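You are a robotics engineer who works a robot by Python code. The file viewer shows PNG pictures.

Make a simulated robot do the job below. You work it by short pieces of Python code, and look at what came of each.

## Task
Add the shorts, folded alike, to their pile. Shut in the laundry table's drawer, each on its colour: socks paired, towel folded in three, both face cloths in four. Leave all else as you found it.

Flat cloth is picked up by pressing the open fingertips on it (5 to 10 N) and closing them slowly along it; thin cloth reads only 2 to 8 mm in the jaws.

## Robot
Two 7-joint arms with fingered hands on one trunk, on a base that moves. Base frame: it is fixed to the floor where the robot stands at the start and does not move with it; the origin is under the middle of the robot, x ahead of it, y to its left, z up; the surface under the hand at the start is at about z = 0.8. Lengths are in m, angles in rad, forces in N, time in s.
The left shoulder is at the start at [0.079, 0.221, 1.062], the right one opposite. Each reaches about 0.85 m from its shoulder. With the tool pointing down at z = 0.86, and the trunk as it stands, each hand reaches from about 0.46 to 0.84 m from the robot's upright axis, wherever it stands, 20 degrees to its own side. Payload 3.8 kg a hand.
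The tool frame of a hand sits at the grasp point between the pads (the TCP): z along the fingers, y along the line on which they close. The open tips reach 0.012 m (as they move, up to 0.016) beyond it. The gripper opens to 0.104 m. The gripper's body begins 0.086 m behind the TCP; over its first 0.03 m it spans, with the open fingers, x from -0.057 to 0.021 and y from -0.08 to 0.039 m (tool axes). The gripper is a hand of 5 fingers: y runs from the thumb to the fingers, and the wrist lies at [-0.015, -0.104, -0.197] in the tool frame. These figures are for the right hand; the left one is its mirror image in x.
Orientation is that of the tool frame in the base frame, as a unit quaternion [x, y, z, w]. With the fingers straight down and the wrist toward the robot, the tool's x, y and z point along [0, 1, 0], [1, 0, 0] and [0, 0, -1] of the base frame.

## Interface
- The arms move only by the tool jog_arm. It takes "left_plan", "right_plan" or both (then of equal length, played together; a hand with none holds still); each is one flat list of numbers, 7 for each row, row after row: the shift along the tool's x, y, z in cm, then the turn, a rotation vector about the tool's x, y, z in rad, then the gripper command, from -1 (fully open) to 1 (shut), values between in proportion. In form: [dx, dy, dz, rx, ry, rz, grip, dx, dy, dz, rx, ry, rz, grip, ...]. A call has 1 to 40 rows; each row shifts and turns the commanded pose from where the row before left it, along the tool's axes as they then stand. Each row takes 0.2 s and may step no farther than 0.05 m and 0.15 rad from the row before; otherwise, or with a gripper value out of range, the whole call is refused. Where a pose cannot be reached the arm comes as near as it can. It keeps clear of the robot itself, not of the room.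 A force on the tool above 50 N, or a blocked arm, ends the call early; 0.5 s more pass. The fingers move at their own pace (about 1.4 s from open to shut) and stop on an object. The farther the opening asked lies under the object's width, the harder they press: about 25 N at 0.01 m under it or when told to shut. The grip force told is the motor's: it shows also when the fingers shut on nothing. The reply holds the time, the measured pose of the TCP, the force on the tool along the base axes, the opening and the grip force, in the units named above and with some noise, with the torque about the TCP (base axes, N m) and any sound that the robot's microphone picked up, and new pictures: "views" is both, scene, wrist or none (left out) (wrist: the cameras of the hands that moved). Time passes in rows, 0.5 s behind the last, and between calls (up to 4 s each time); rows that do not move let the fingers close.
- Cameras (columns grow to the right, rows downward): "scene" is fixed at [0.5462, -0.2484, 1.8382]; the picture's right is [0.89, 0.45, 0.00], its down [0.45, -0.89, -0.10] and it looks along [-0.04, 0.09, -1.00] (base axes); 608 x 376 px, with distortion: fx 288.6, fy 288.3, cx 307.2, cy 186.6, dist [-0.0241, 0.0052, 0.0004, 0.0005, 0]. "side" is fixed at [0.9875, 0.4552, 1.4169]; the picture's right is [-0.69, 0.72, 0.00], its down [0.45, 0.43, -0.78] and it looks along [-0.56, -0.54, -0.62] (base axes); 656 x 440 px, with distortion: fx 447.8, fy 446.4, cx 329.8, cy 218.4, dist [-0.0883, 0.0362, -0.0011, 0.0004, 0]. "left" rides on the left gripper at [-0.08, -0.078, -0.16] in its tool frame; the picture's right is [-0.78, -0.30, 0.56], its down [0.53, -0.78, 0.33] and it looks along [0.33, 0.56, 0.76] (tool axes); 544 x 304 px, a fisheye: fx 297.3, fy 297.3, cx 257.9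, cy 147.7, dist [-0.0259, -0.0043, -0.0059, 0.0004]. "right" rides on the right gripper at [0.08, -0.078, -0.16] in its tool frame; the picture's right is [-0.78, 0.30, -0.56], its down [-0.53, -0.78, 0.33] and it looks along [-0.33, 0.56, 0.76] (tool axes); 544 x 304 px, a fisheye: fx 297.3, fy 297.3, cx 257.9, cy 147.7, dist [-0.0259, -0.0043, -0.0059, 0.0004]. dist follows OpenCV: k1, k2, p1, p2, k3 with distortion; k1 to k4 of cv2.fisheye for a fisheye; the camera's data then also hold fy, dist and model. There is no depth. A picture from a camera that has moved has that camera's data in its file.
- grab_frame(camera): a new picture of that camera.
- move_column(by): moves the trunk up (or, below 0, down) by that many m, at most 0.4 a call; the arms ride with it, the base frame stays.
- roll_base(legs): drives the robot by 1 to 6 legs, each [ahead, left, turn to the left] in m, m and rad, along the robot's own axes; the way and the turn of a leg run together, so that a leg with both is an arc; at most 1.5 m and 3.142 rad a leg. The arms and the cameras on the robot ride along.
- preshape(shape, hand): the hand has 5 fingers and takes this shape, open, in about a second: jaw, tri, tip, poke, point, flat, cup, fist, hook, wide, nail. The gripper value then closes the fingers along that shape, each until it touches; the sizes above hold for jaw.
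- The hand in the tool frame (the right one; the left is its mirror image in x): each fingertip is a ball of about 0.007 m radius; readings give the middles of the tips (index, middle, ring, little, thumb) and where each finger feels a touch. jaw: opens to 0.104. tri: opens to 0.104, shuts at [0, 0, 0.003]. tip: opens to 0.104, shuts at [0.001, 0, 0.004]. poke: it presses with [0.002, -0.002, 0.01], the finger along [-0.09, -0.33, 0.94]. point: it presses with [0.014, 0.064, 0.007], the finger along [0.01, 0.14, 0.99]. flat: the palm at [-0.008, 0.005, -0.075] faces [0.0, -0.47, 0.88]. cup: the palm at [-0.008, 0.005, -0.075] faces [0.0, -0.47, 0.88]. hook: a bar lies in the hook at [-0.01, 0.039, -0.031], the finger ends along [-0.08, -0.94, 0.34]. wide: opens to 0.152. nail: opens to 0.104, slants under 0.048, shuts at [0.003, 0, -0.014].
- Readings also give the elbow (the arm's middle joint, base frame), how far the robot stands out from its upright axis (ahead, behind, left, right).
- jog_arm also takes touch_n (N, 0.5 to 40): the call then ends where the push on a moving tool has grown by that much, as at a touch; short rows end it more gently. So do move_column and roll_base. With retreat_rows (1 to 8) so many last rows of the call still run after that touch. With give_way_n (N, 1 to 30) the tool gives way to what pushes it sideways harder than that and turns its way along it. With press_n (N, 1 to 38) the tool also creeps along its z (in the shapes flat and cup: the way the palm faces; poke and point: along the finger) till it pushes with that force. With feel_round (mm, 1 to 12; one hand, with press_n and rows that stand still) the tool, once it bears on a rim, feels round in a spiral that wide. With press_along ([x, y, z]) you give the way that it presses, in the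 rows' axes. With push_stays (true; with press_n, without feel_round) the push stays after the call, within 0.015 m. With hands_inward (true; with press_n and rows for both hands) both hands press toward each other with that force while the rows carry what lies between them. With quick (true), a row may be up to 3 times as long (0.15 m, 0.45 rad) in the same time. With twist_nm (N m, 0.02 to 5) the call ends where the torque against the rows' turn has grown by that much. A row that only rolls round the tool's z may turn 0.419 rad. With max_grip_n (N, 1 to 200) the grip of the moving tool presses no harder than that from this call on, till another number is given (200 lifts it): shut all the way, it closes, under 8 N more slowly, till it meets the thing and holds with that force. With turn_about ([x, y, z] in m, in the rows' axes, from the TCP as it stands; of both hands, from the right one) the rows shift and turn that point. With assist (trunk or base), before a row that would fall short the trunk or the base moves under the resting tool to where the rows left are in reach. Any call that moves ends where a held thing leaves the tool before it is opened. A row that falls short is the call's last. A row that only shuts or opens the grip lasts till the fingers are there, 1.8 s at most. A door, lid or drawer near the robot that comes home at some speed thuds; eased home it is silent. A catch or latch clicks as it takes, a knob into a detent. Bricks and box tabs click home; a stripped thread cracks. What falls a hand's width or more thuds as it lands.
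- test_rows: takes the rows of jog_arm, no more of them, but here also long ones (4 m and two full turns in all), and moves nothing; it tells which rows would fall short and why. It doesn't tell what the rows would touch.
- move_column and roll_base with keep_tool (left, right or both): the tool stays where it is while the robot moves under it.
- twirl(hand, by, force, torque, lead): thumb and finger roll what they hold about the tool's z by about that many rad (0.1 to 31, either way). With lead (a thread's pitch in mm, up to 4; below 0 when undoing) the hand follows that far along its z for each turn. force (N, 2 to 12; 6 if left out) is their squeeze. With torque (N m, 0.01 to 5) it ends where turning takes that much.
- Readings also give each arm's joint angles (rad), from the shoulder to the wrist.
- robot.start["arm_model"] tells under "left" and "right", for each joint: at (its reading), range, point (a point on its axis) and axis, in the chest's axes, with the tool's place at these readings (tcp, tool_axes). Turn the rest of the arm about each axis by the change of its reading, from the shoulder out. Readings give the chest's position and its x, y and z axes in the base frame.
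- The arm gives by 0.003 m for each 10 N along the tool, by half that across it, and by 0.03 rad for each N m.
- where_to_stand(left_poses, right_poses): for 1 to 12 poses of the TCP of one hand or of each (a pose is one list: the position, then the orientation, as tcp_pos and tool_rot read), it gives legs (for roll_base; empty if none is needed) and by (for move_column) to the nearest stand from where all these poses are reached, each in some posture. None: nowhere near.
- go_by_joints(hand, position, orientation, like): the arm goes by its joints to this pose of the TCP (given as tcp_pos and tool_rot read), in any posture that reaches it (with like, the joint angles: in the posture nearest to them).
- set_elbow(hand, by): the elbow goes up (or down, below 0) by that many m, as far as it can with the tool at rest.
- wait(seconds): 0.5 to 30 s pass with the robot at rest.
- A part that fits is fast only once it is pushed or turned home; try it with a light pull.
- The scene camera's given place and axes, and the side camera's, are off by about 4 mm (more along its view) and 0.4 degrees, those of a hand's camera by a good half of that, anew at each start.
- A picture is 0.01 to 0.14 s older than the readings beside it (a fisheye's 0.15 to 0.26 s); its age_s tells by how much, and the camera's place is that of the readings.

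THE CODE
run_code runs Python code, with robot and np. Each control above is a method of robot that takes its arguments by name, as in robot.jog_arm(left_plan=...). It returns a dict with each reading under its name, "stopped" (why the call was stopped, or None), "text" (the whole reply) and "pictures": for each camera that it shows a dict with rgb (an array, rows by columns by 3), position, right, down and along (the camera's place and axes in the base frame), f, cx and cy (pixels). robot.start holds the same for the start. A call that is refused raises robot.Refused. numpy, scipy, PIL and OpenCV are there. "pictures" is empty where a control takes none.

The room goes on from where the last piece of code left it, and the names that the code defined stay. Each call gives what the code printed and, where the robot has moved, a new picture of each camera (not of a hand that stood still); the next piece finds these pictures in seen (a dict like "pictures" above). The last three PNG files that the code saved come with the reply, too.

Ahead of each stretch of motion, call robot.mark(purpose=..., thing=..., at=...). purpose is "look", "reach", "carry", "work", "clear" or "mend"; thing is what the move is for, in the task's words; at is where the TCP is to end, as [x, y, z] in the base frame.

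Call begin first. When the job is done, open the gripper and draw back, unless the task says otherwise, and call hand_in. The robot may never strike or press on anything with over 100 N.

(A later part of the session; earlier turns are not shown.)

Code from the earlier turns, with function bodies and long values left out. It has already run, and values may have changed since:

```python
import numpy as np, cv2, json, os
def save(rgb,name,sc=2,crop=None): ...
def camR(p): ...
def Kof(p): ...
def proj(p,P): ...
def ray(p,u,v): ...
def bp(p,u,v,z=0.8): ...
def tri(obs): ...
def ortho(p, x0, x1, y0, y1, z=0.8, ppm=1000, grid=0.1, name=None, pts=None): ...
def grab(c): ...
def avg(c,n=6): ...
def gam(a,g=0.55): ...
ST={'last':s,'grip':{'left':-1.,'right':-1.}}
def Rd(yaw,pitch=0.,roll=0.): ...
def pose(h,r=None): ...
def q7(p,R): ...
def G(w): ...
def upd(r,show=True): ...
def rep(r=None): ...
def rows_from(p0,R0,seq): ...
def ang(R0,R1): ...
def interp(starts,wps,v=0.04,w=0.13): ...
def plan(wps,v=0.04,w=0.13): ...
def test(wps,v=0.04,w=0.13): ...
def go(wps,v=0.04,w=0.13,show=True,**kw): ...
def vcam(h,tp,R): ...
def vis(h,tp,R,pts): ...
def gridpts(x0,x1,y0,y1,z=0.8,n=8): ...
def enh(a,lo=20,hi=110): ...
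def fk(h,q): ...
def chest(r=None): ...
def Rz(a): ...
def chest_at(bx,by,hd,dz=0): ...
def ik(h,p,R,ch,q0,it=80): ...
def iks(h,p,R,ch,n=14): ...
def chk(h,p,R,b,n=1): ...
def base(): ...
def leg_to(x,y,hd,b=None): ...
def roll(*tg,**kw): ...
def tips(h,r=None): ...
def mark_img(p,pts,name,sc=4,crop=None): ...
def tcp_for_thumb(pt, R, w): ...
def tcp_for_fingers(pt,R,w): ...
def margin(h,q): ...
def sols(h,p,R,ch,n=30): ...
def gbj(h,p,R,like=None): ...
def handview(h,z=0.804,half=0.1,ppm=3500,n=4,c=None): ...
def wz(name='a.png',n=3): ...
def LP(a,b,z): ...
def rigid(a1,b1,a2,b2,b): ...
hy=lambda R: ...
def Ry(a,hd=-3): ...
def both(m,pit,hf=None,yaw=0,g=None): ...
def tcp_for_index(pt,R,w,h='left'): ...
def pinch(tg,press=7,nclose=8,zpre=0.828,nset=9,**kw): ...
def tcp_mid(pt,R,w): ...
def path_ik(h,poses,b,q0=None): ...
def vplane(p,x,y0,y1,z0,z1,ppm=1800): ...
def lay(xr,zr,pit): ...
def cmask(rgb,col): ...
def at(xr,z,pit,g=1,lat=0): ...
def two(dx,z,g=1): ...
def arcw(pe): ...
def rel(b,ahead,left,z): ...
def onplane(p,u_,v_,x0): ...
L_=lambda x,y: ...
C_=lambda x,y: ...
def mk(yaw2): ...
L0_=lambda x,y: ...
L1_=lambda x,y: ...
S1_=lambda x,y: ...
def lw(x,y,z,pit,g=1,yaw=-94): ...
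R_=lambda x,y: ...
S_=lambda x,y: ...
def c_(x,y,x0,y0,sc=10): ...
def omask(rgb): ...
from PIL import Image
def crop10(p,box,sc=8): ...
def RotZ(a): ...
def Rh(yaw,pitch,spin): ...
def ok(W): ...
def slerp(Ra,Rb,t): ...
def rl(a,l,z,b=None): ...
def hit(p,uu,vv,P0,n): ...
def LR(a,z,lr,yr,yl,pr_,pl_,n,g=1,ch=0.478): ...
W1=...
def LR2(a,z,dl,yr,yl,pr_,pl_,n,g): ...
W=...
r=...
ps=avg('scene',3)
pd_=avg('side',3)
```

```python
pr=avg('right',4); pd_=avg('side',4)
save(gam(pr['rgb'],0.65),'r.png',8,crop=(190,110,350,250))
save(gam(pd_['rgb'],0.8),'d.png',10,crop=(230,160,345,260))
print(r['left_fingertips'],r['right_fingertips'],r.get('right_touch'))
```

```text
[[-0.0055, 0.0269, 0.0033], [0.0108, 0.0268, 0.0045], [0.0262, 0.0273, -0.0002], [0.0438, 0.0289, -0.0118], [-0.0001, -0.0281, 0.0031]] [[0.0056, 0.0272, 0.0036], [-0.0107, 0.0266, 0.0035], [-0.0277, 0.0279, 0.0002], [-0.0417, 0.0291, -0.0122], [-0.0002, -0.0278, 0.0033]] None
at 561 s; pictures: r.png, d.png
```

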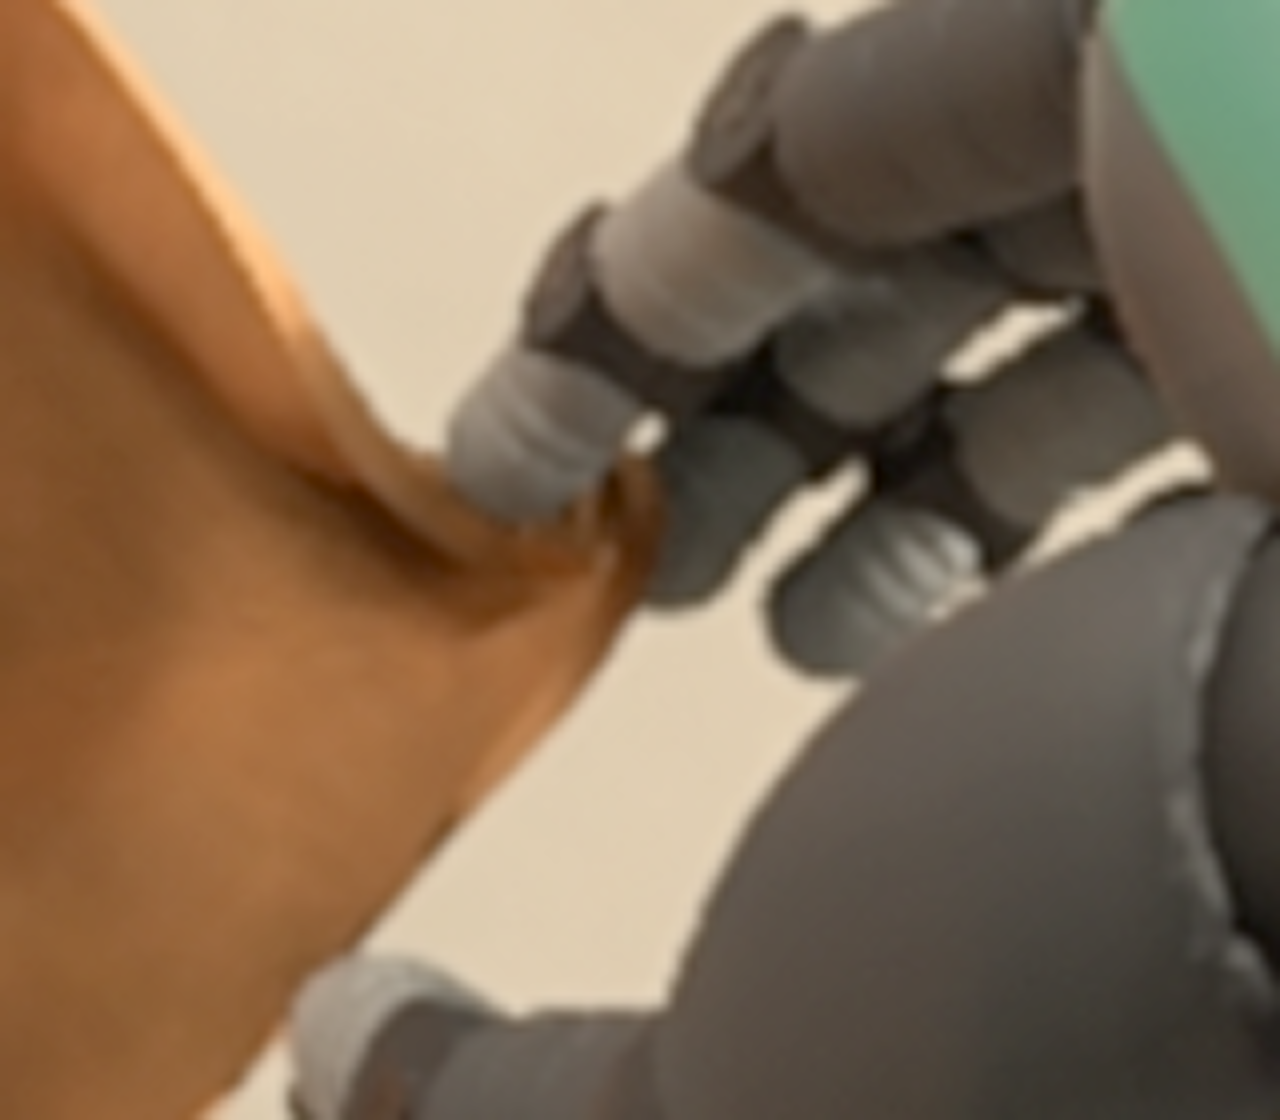

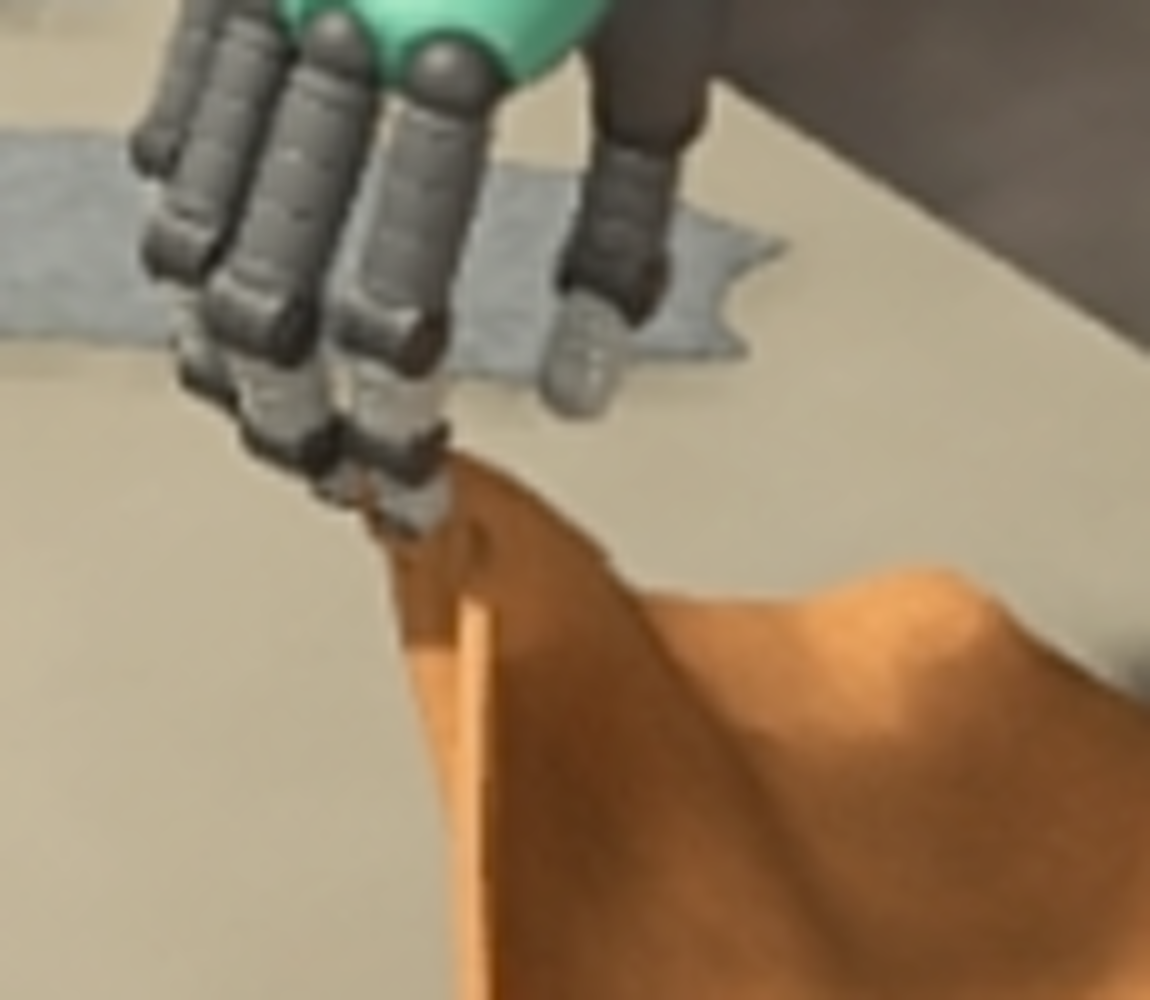

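```python
W=[{'right':(np.array([0.64,-0.115,0.87]),Rd(0,10),G(0.04)),'n':4},{'right':(np.array([0.685,-0.135,0.83]),Rd(-8,6),G(0.04)),'n':4}]
if ok(W):
    robot.mark(purpose='mend',thing='towel (free the caught corner)',at=[0.685,-0.135,0.83])
    r=go(W)
    r=robot.preshape(shape='point',hand='right'); upd(r)
pr=avg('right',2); pd_=avg('side',3); ps=avg('scene',3)
save(gam(pr['rgb'],0.65),'r.png',5,crop=(120,60,400,280))
save(gam(pd_['rgb'],0.8),'d.png',6,crop=(180,170,380,320))
```

```text
t 564.3 stopped: None base [-0.0329, 0.0949, -0.069] chest [0.0081, 0.0945, 1.0749]
  left [0.6597 0.2675 0.9277] yaw -49.8 z [ 0.16 -0.18 -0.97] F [0.5, 0.3, -0.7] w 0.0397 gf 0.0 elb [0.2705, 0.5172, 1.0805]
  right [ 0.6842 -0.1375  0.8304] yaw -7.9 z [ 0.1  -0.01 -1.  ] F [-0.3, -0.2, 0.2] w 0.0407 gf 0.1 elb [0.266, -0.2877, 0.998]
   | right joints allow a turn about the tool's z of: [1.222, -1.222]
t 565.9 stopped: None base [-0.0329, 0.0949, -0.069] chest [0.0081, 0.0944, 1.0749]
  left [0.6596 0.2675 0.9277] yaw -49.8 z [ 0.16 -0.18 -0.97] F [0.0, -0.8, -0.1] w 0.0397 gf 0.0 elb [0.2705, 0.5172, 1.0805]
  right [ 0.6849 -0.1371  0.8309] yaw -7.9 z [ 0.1  -0.01 -1.  ] F [-0.2, 1.4, 0.0] w 0.0002 gf 0.0 elb [0.2678, -0.2881, 0.9935]
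at 566 s; pictures: scene, right, side, r.png, d.png
```

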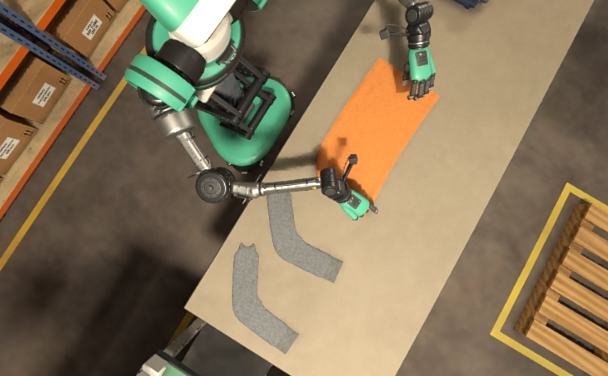

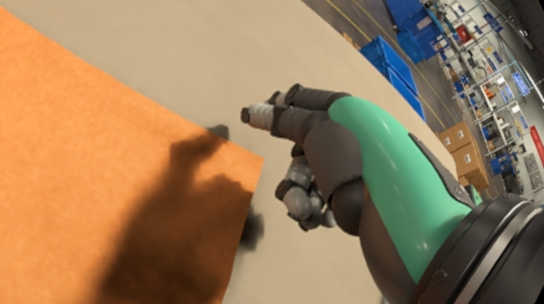

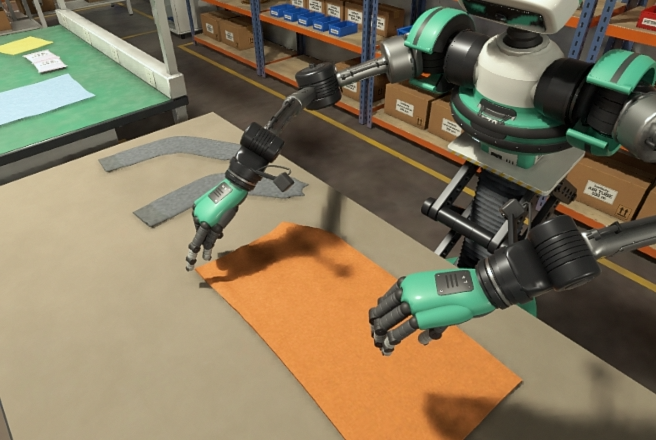

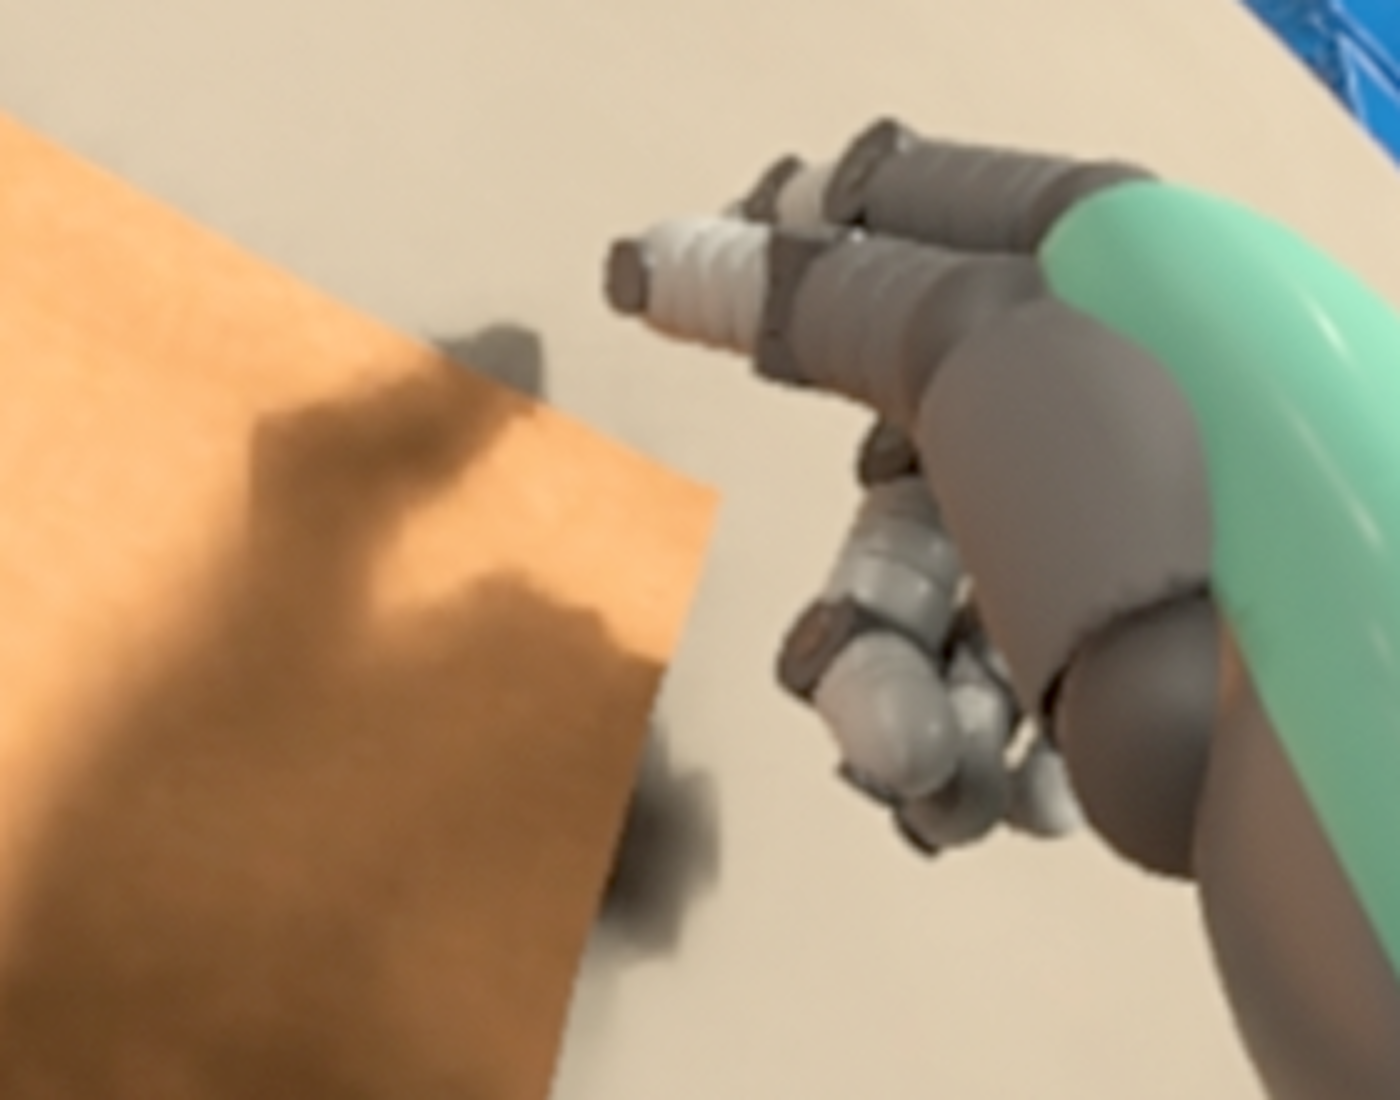

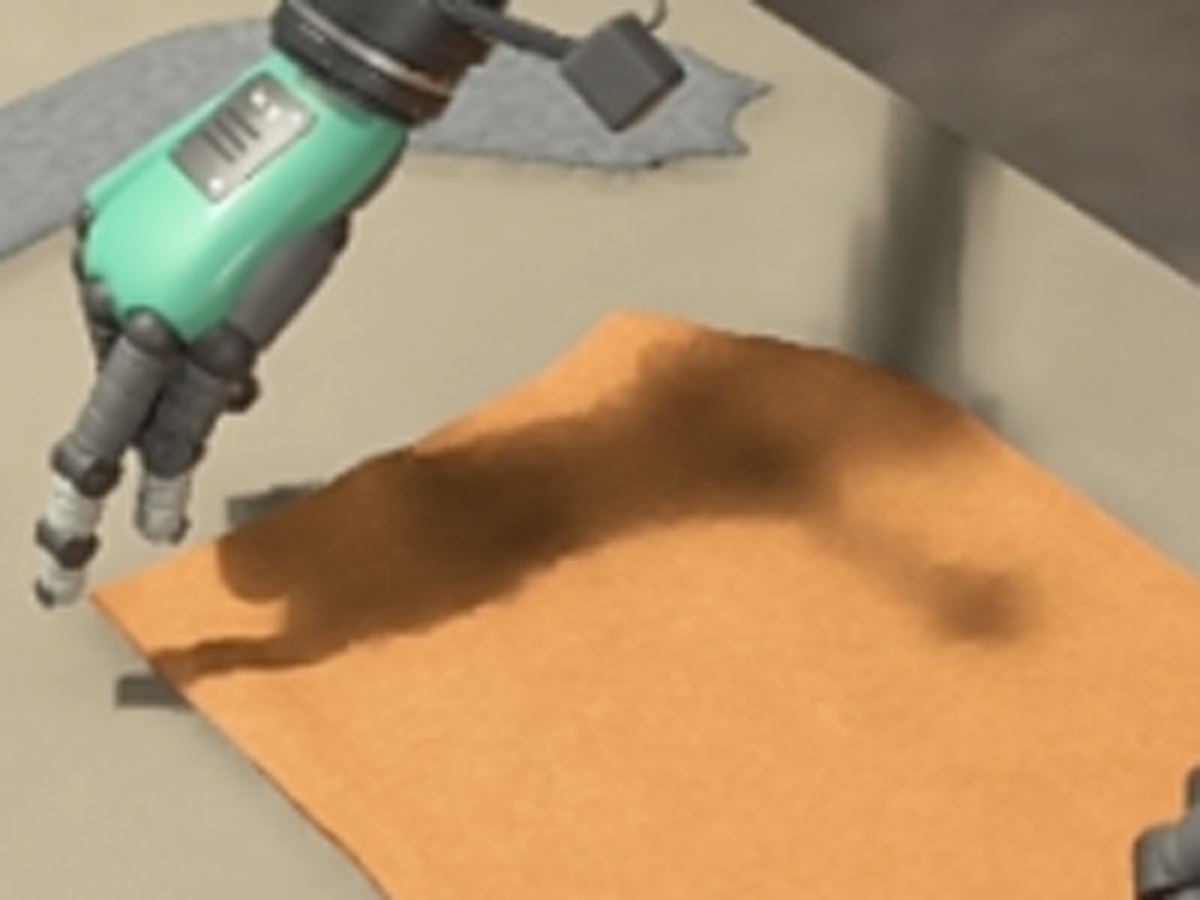

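```python
W=[{'right':(np.array([0.64,-0.135,0.88]),Rd(-4,8),-1),'n':3},{'right':(np.array([0.51,-0.11,0.90]),Rd(8,6),-1),'n':5}]
if ok(W):
    robot.mark(purpose='reach',thing='towel (right end)',at=[0.51,-0.11,0.90])
    r=go(W)
    r=robot.preshape(shape='jaw',hand='right'); upd(r)
pr=avg('right',3); pd_=avg('side',3); ps=avg('scene',3)
save(gam(pr['rgb'],0.7),'r.png',3)
ortho(ps,0.35,0.85,-0.25,0.5,z=0.805,ppm=1500,grid=0.05,name='s.png')
ortho(pd_,0.35,0.85,-0.25,0.5,z=0.805,ppm=1500,grid=0.05,name='d.png');
```

```text
t 568.0 stopped: None base [-0.0329, 0.0949, -0.069] chest [0.0081, 0.0944, 1.0744]
  left [0.6594 0.2675 0.9278] yaw -49.8 z [ 0.16 -0.18 -0.97] F [0.1, 0.0, -0.5] w 0.0397 gf 0.0 elb [0.2712, 0.518, 1.0807]
  right [ 0.5084 -0.1091  0.9007] yaw 7.7 z [ 0.11  0.01 -0.99] F [-0.5, 0.1, -0.1] w 0.096 gf 0.0 elb [0.1732, -0.3815, 1.0199]
   | right joints allow a turn about the tool's z of: [2.269, -3.491]
t 568.9 stopped: None base [-0.0329, 0.0949, -0.069] chest [0.0083, 0.0944, 1.0744]
  left [0.6596 0.2675 0.9278] yaw -49.8 z [ 0.16 -0.18 -0.97] F [-0.7, 0.1, -0.2] w 0.0397 gf 0.1 elb [0.2712, 0.518, 1.0807]
  right [ 0.509  -0.1086  0.9001] yaw 7.7 z [ 0.1   0.01 -0.99] F [0.2, -0.3, -0.2] w 0.0975 gf 0.0 elb [0.1731, -0.3806, 1.0182]
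at 569 s; pictures: scene, right, side, r.png, s.png, d.png
```

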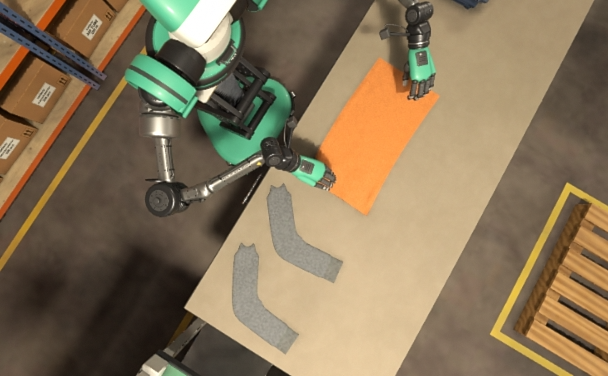

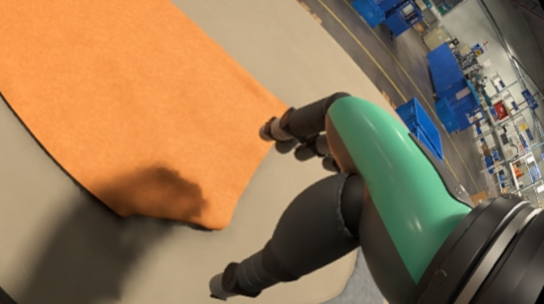

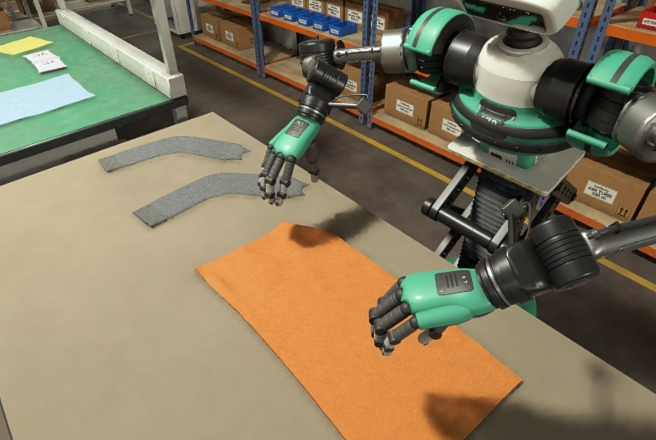

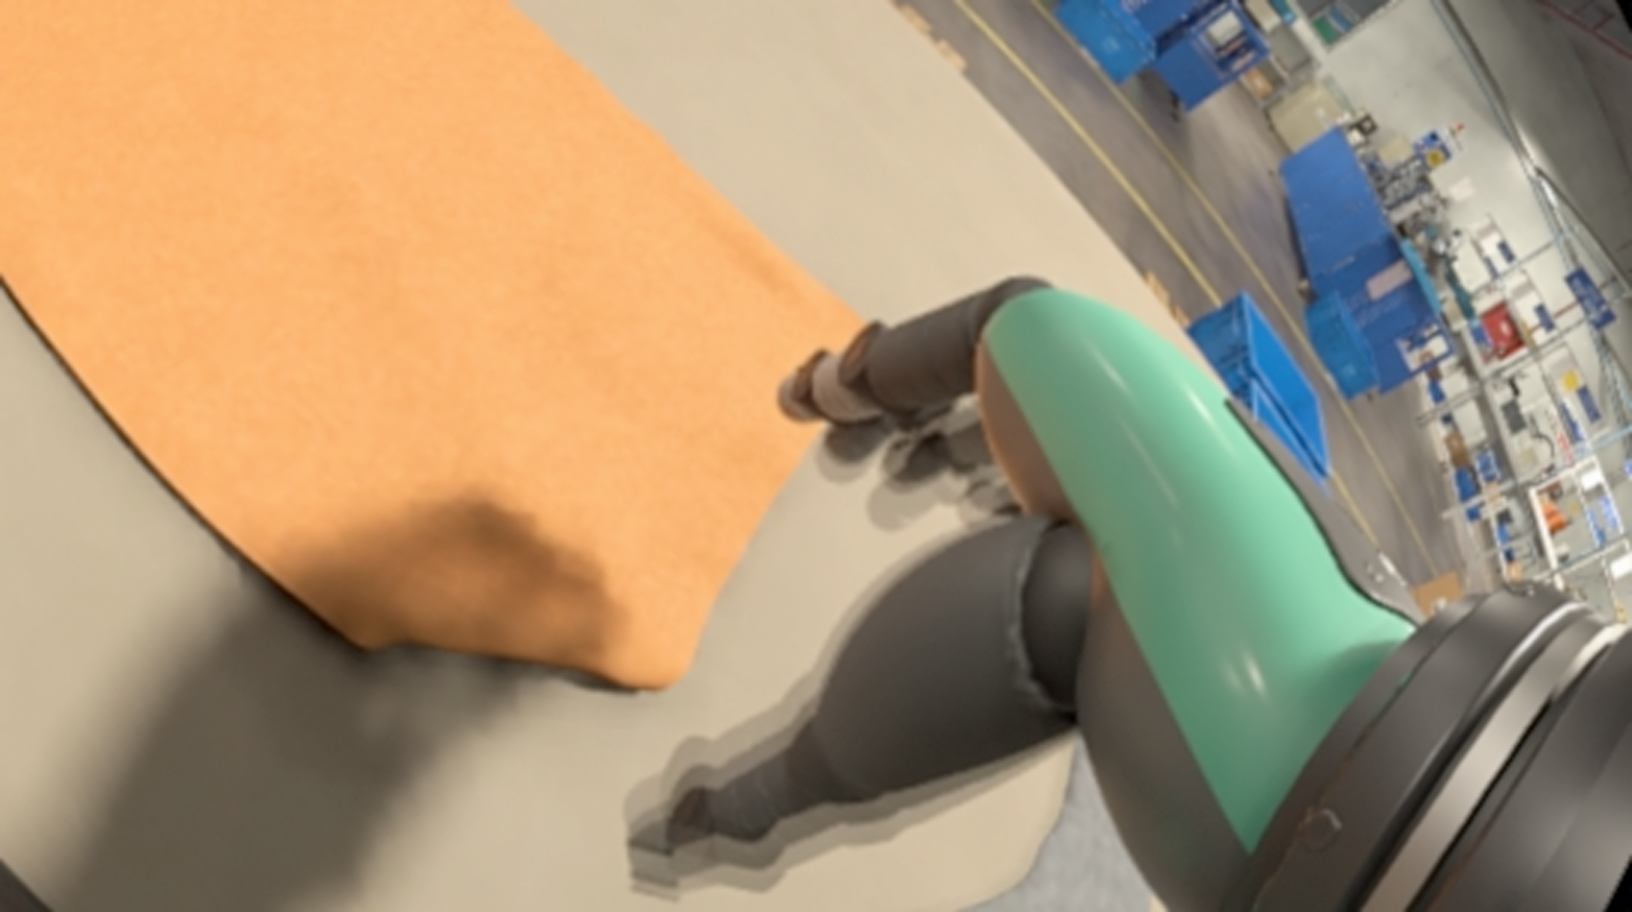

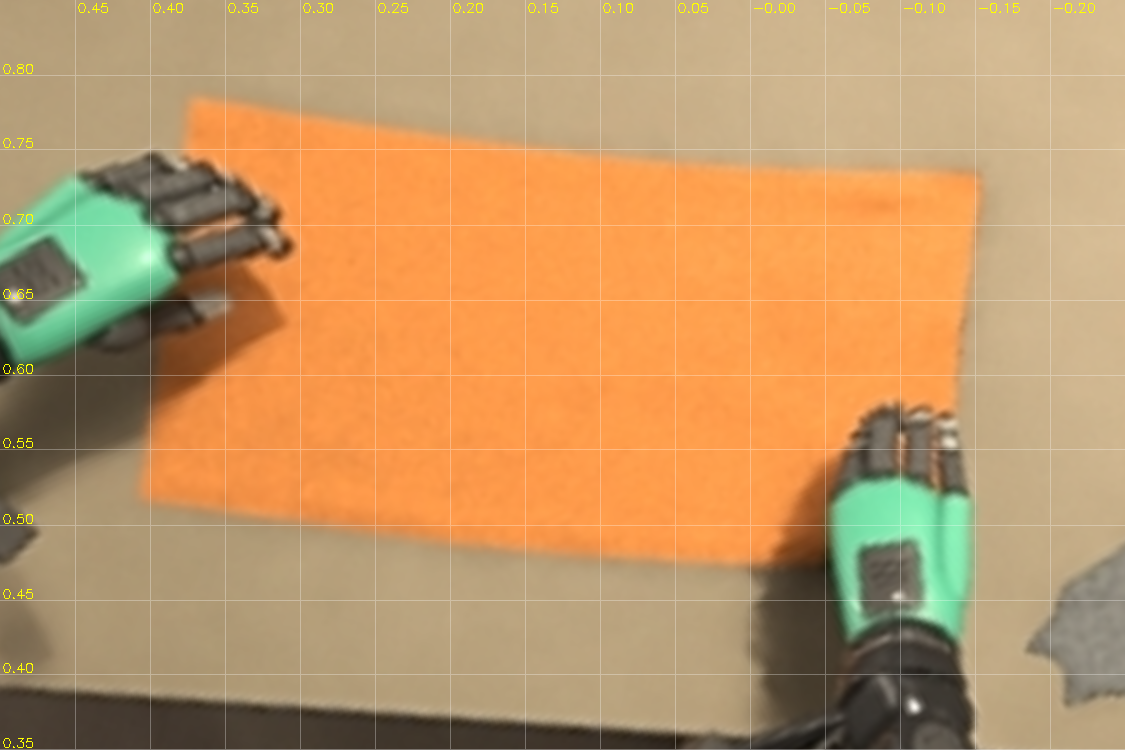

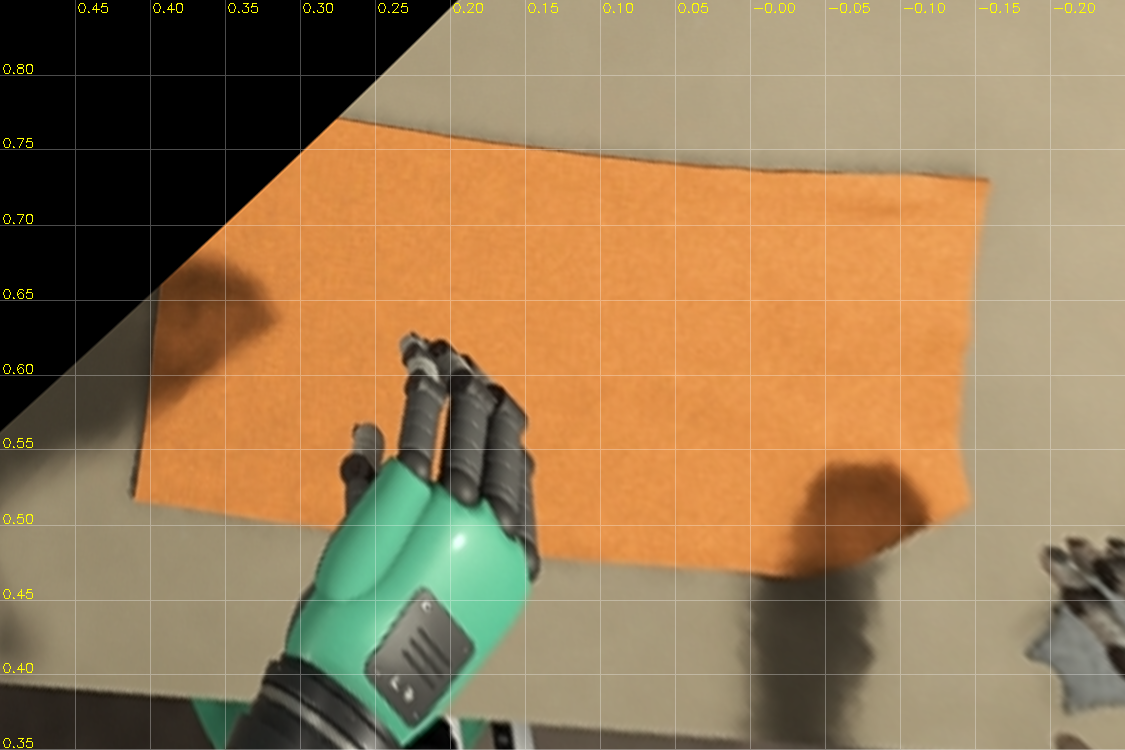

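```python
bP=(0.115,0.345,-4)
Cc=np.array([0.785,0.375]); Dc=np.array([0.518,0.408])
s=(Cc-Dc)/np.linalg.norm(Cc-Dc); e=np.array([-s[1],s[0]])   # s: D->C, e: outward (left)
RLp=Rd(-92,5); RRp=Rd(-7,5); w=0.04
tl=tcp_for_thumb(np.r_[Cc-0.024*s+0.011*e,0.8],RLp,w); tr=tcp_for_thumb(np.r_[Dc-0.011*s-0.024*e,0.8],RRp,w)
print(tl,tr)
path_ik('left',[(np.r_[tl[:2],0.9],RLp),(np.r_[tl[:2],0.81],RLp)],bP)
path_ik('right',[(np.r_[tr[:2],0.9],RRp),(np.r_[tr[:2],0.81],RRp)],bP)
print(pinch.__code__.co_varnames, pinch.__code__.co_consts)
```

```text
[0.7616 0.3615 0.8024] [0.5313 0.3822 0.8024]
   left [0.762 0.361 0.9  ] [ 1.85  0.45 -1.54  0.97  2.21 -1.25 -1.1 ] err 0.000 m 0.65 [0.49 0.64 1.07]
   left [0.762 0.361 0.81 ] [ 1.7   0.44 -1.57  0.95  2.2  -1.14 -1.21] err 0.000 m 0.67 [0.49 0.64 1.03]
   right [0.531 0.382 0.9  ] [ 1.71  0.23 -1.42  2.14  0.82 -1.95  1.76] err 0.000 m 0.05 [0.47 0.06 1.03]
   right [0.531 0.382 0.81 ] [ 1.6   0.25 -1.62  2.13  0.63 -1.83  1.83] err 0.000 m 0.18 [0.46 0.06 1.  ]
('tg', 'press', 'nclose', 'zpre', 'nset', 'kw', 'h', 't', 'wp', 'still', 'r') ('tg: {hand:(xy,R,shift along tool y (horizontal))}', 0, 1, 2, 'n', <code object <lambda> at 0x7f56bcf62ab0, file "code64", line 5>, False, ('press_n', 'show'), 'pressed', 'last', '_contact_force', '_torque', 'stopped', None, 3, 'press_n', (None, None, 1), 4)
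at 569 s; pictures: none, as the robot has not moved
```

```python
bP=(0.115,0.385,-4)
RRp=Rd(0,5)
tr=tcp_for_thumb(np.r_[Dc-0.011*s-0.027*e,0.8],RRp,w)
robot.mark(purpose='reach',thing='towel (left end corners)',at=np.r_[tl[:2],0.85].tolist())
r=roll(bP)
W=[{'left':(np.r_[tl[0]+0.01,tl[1]+0.06,0.91],Rd(-78,8),G(w)),'right':(np.r_[tr[0]+0.04,tr[1]-0.10,0.89],Rd(4,5),G(0.06)),'n':5},
   {'left':(np.r_[tl[:2],0.85],RLp,G(w)),'right':(np.r_[tr[:2],0.85],RRp,G(w)),'n':5}]
if ok(W): r=go(W)
```

```text
t 572.0 stopped: None base [0.1132, 0.3851, -0.062] chest [0.154, 0.3829, 1.0746]
  left [0.807  0.5579 0.928 ] yaw -49.8 z [ 0.15 -0.18 -0.97] F [-0.6, 1.0, -0.9] w 0.0397 gf 0.1 elb [0.4187, 0.8041, 1.0774]
  right [0.6559 0.1817 0.9004] yaw 7.9 z [ 0.1   0.02 -0.99] F [0.0, -0.6, -0.6] w 0.103 gf 0.1 elb [0.3211, -0.0922, 1.0174]
t 574.5 stopped: None base [0.1132, 0.3851, -0.062] chest [0.1544, 0.3823, 1.0748]
  left [0.7602 0.3615 0.8472] yaw -92.1 z [ 0.   -0.09 -1.  ] F [-0.1, -0.6, -0.4] w 0.0398 gf 0.0 elb [0.498, 0.6509, 1.0497]
  right [0.5325 0.383  0.8509] yaw 0.2 z [ 0.09 -0.01 -1.  ] F [-1.4, -0.1, 0.2] w 0.0398 gf 0.0 elb [0.4292, 0.0477, 0.9662]
   | left joints allow a turn about the tool's z of: [0.349, -2.967]
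   | right joints allow a turn about the tool's z of: [1.396, -4.538]
at 574 s; pictures: scene, right, left, side
```

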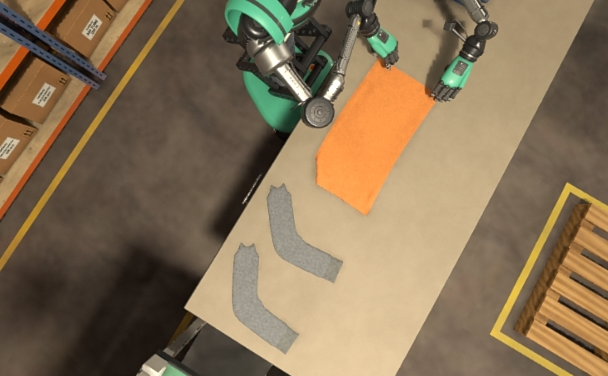

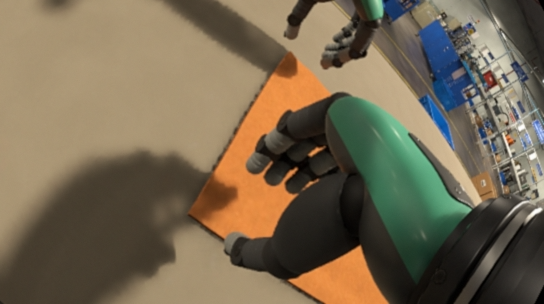

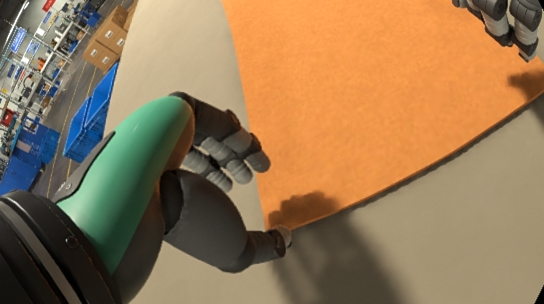

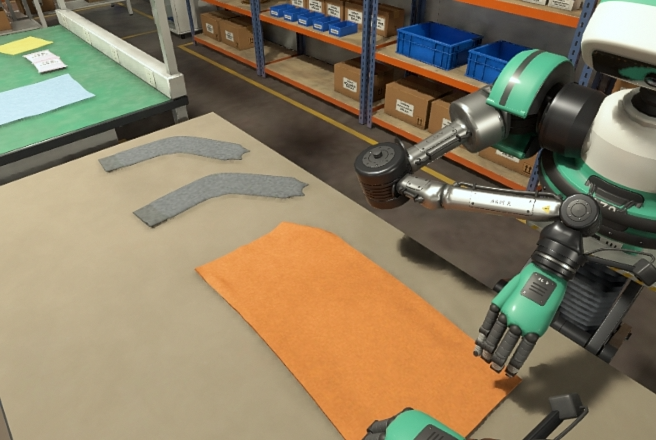

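```python
pl=avg('left',3); pr=avg('right',3)
ortho(pl,0.68,0.84,0.28,0.46,z=0.804,ppm=4500,grid=0.02,name='l.png',pts=[np.r_[Cc,0.804],np.r_[Cc-0.024*s+0.011*e,0.804]])
ortho(pr,0.46,0.62,0.30,0.48,z=0.804,ppm=4500,grid=0.02,name='r.png',pts=[np.r_[Dc,0.804],np.r_[Dc-0.011*s-0.027*e,0.804]]);
```

```text
at 574 s; pictures: l.png, r.png
```

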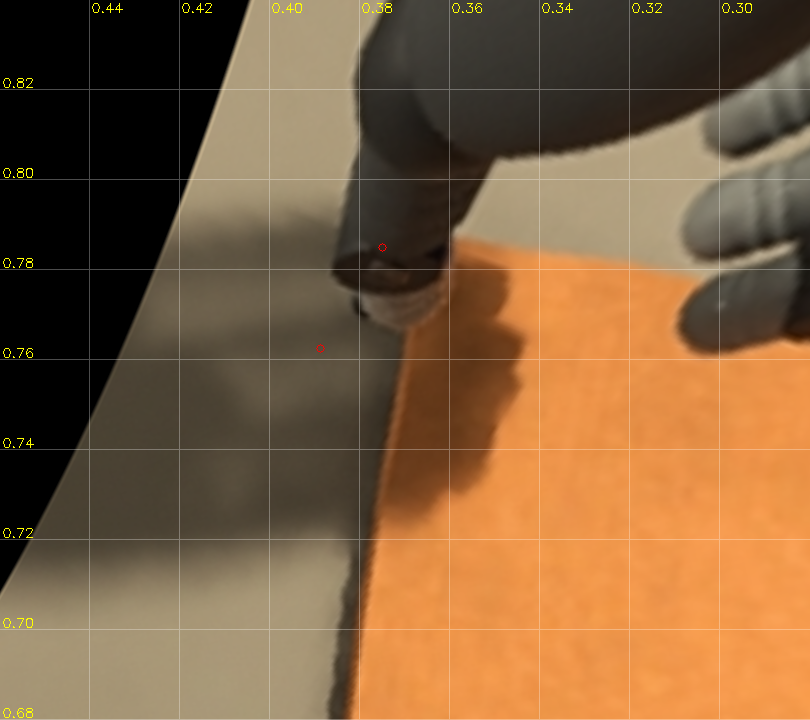

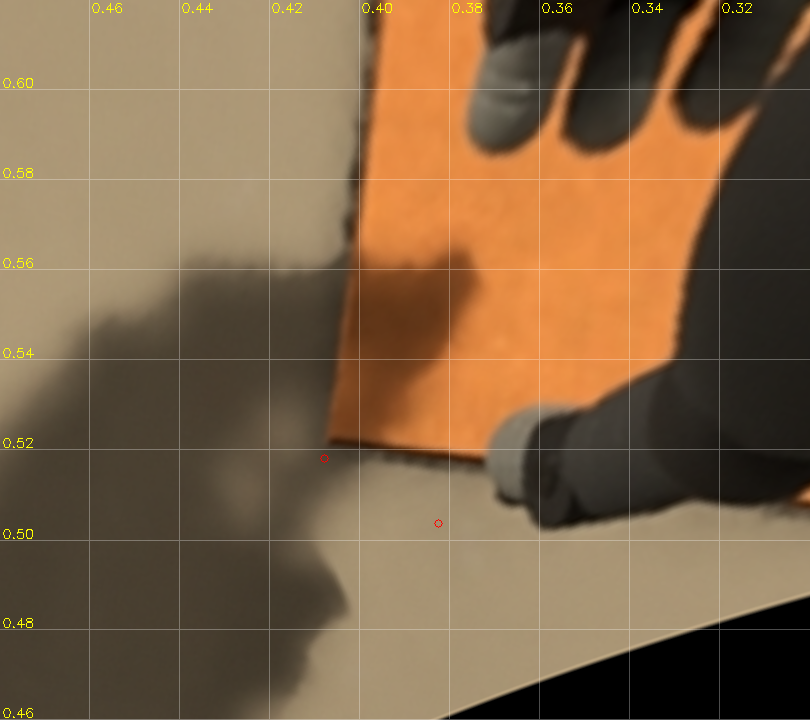

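```python
Cc=np.array([0.788,0.365]); Dc=np.array([0.522,0.406])
s=(Cc-Dc)/np.linalg.norm(Cc-Dc); e=np.array([-s[1],s[0]])
RLp=Rd(-95,6); RRp=Rd(-2,6)
tl=tcp_for_thumb(np.r_[Cc-0.023*s+0.010*e,0.8],RLp,w); tr=tcp_for_thumb(np.r_[Dc-0.010*s-0.025*e,0.8],RRp,w)
print(tl,tr)
robot.mark(purpose='reach',thing='towel (left end corners)',at=np.r_[tl[:2],0.81].tolist())
r=pinch({'left':(tl[:2],RLp,0.006),'right':(tr[:2],RRp,0.006)},press=7,nclose=7,zpre=0.821,nset=6,max_grip_n=15)
pl=avg('left',2); pr=avg('right',2)
W_=Image.new('RGB',(1600,800))
W_.paste(crop10(pl,(180,110,340,270),5),(0,0)); W_.paste(crop10(pr,(170,110,330,270),5),(800,0)); W_.save('a.png')
```

```text
[0.7644 0.3511 0.8029] [0.5356 0.3819 0.8029]
pressed {'left': (array([0.7643, 0.3503, 0.8151]), [0.6, 0.6, 7.7], [0.23, 0.0, 0.03]), 'right': (array([0.5355, 0.3827, 0.8152]), [-0.3, -0.6, 7.0], [0.05, 0.18, 0.05])} None
t 581.1 stopped: None base [0.1132, 0.3851, -0.062] chest [0.1533, 0.3823, 1.076]
  left [0.7635 0.345  0.812 ] yaw -94.8 z [-0.01 -0.11 -0.99] F [-0.8, 1.5, 7.8] w 0.0125 gf 15.1 elb [0.4976, 0.616, 1.0276]
  right [0.542  0.3825 0.8119] yaw -2.1 z [ 0.11 -0.   -0.99] F [-0.1, -0.2, 6.8] w 0.0122 gf 15.1 elb [0.4256, 0.0473, 0.9501]
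   | left joints allow a turn about the tool's z of: [0.175, -2.967]
   | right joints allow a turn about the tool's z of: [1.222, -4.538]
at 581 s; pictures: scene, right, left, side, a.png
```

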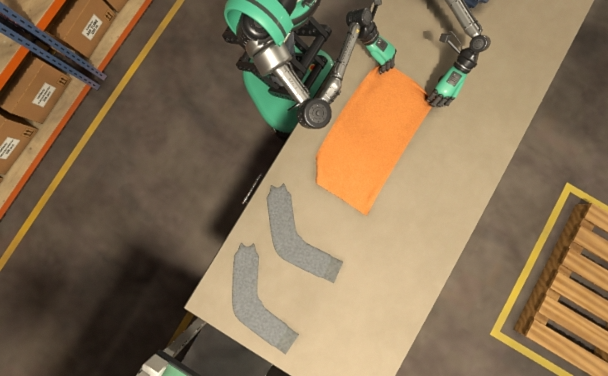

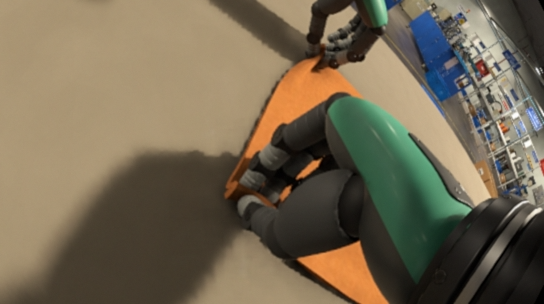

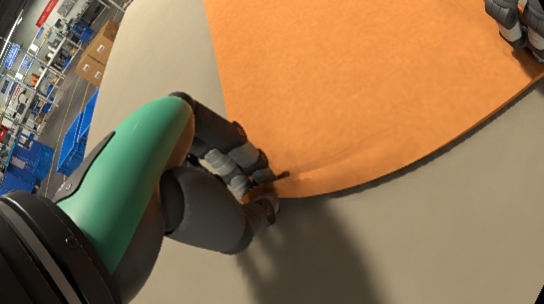

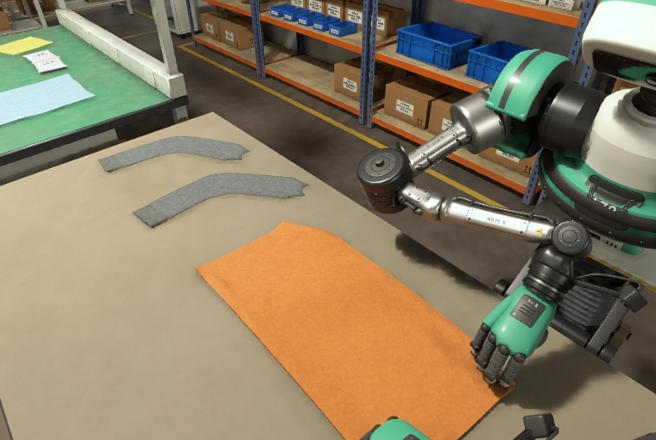

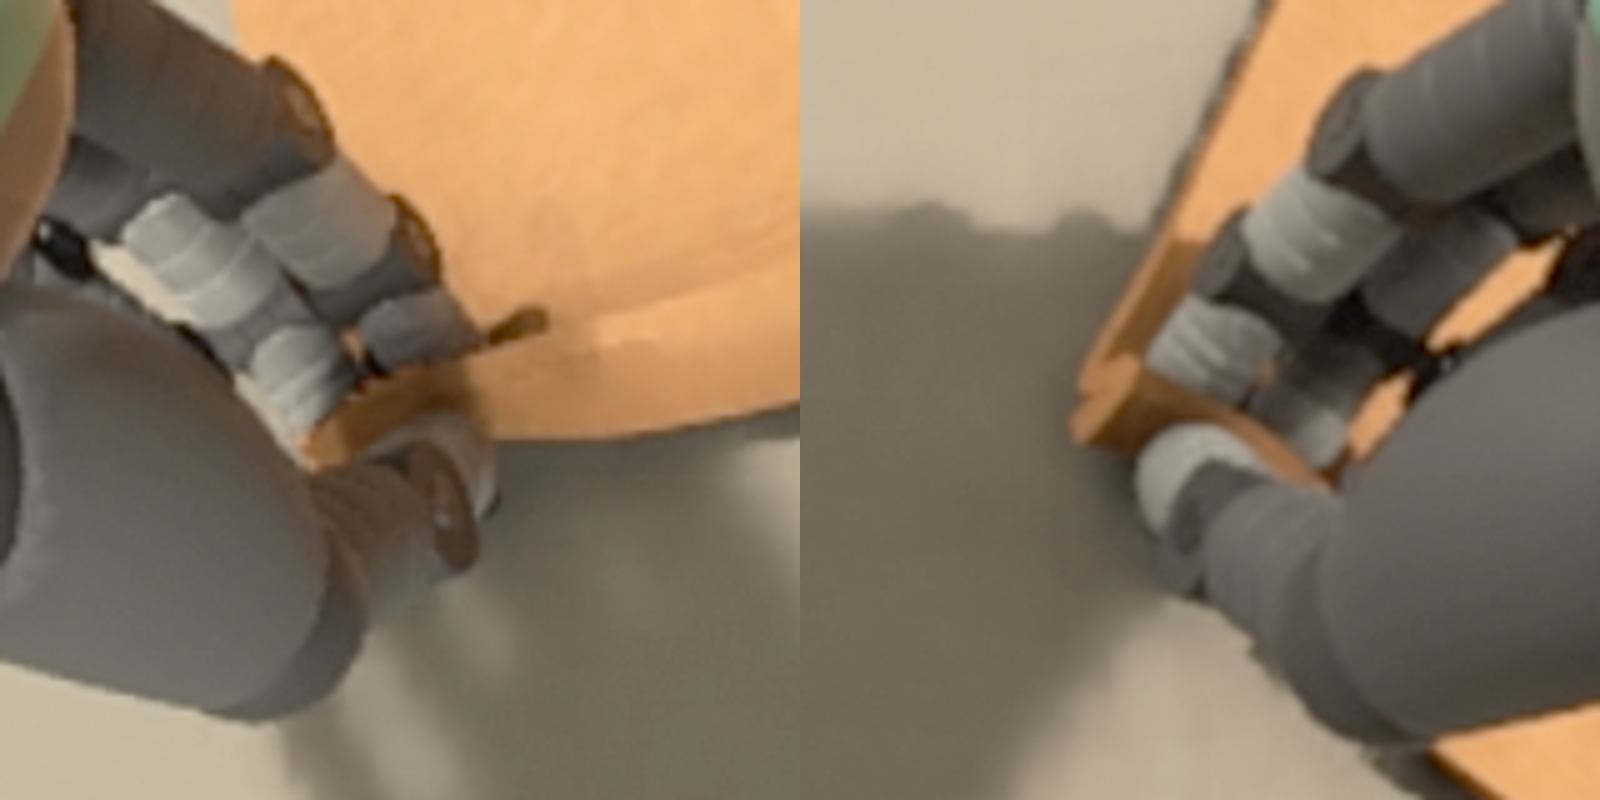

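```python
b=base(); bT=(b[0],b[1],np.degrees(b[2]))
PL0,_=pose('left'); PR0,_=pose('right')
def TH(mid,az,yl,yr,pl_,pr_,n,ch=0.218,g=1):
    d=np.array([np.cos(np.radians(az)),np.sin(np.radians(az)),0])*ch/2; mid=np.array(mid,float)
    return {'left':(mid+d,Rd(yl,pl_),g),'right':(mid-d,Rd(yr,pr_),g),'n':n}
W=[TH((0.652,0.355,0.85),-9,-95,-2,6,6,3,0.222),
   TH((0.648,0.31,0.97),0,-88,6,12,12,4),
   TH((0.64,0.28,1.09),22,-72,22,22,20,5),
   TH((0.635,0.29,1.21),50,-52,38,34,32,5),
   TH((0.635,0.32,1.31),74,-36,48,44,42,4),
   TH((0.635,0.35,1.375),86,-28,52,48,46,4)]
if ok(W):
    robot.mark(purpose='work',thing='towel (hang it by its short edge)',at=[0.635,0.35,1.375])
    r=go(W,max_grip_n=15)
```

```text
t 586.7 stopped: None base [0.1132, 0.3851, -0.062] chest [0.1552, 0.3828, 1.0736]
  left [0.648  0.4557 1.3701] yaw -28.7 z [ 0.65 -0.34 -0.67] F [0.3, -0.4, -0.6] w 0.0086 gf 14.7 elb [0.3534, 0.8005, 1.2202]
  right [0.6314 0.2422 1.3702] yaw 51.5 z [ 0.44  0.57 -0.7 ] F [0.5, 0.3, -0.9] w 0.0076 gf 15.0 elb [0.4125, -0.0101, 1.1268]
   | left joints allow a turn about the tool's z of: [1.92, -2.269]
   | right joints allow a turn about the tool's z of: [2.443, -1.222]
at 587 s; pictures: scene, right, left, side
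```

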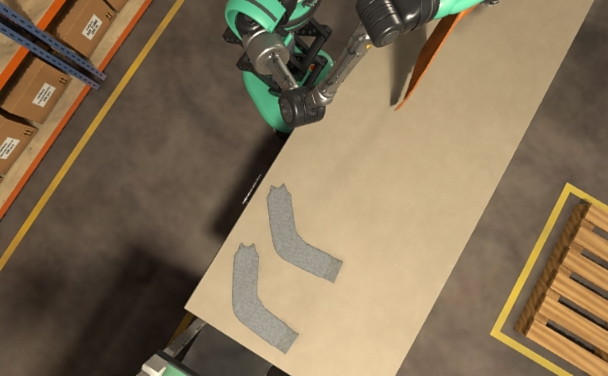

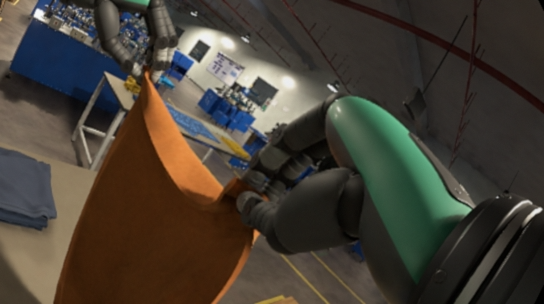

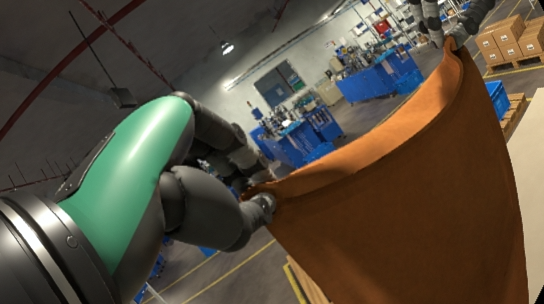

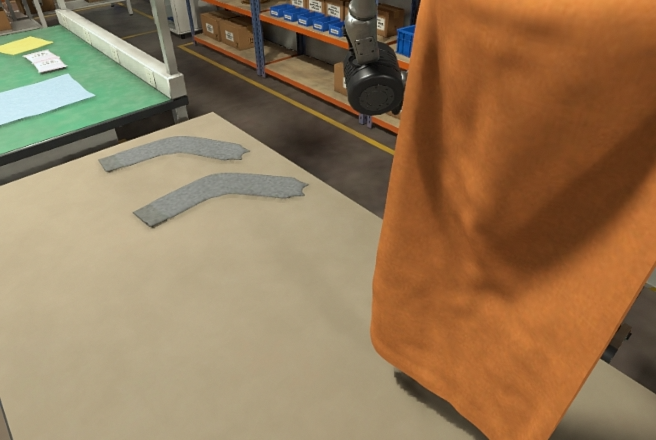

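```python
pd_=avg('side',3); ps=avg('scene',3); pl=avg('left',2); pr=avg('right',2)
save(gam(pd_['rgb'],0.9),'d.png',4,crop=(340,220,656,440))
save(gam(ps['rgb'],0.8),'s.png',9,crop=(370,0,490,125))
W_=Image.new('RGB',(1632,456)); W_.paste(Image.fromarray(gam(pl['rgb'],0.6).astype('uint8')).resize((816,456)),(0,0)); W_.paste(Image.fromarray(gam(pr['rgb'],0.6).astype('uint8')).resize((816,456)),(816,0)); W_.save('a.png')
```

```text
at 589 s; pictures: d.png, s.png, a.png
```

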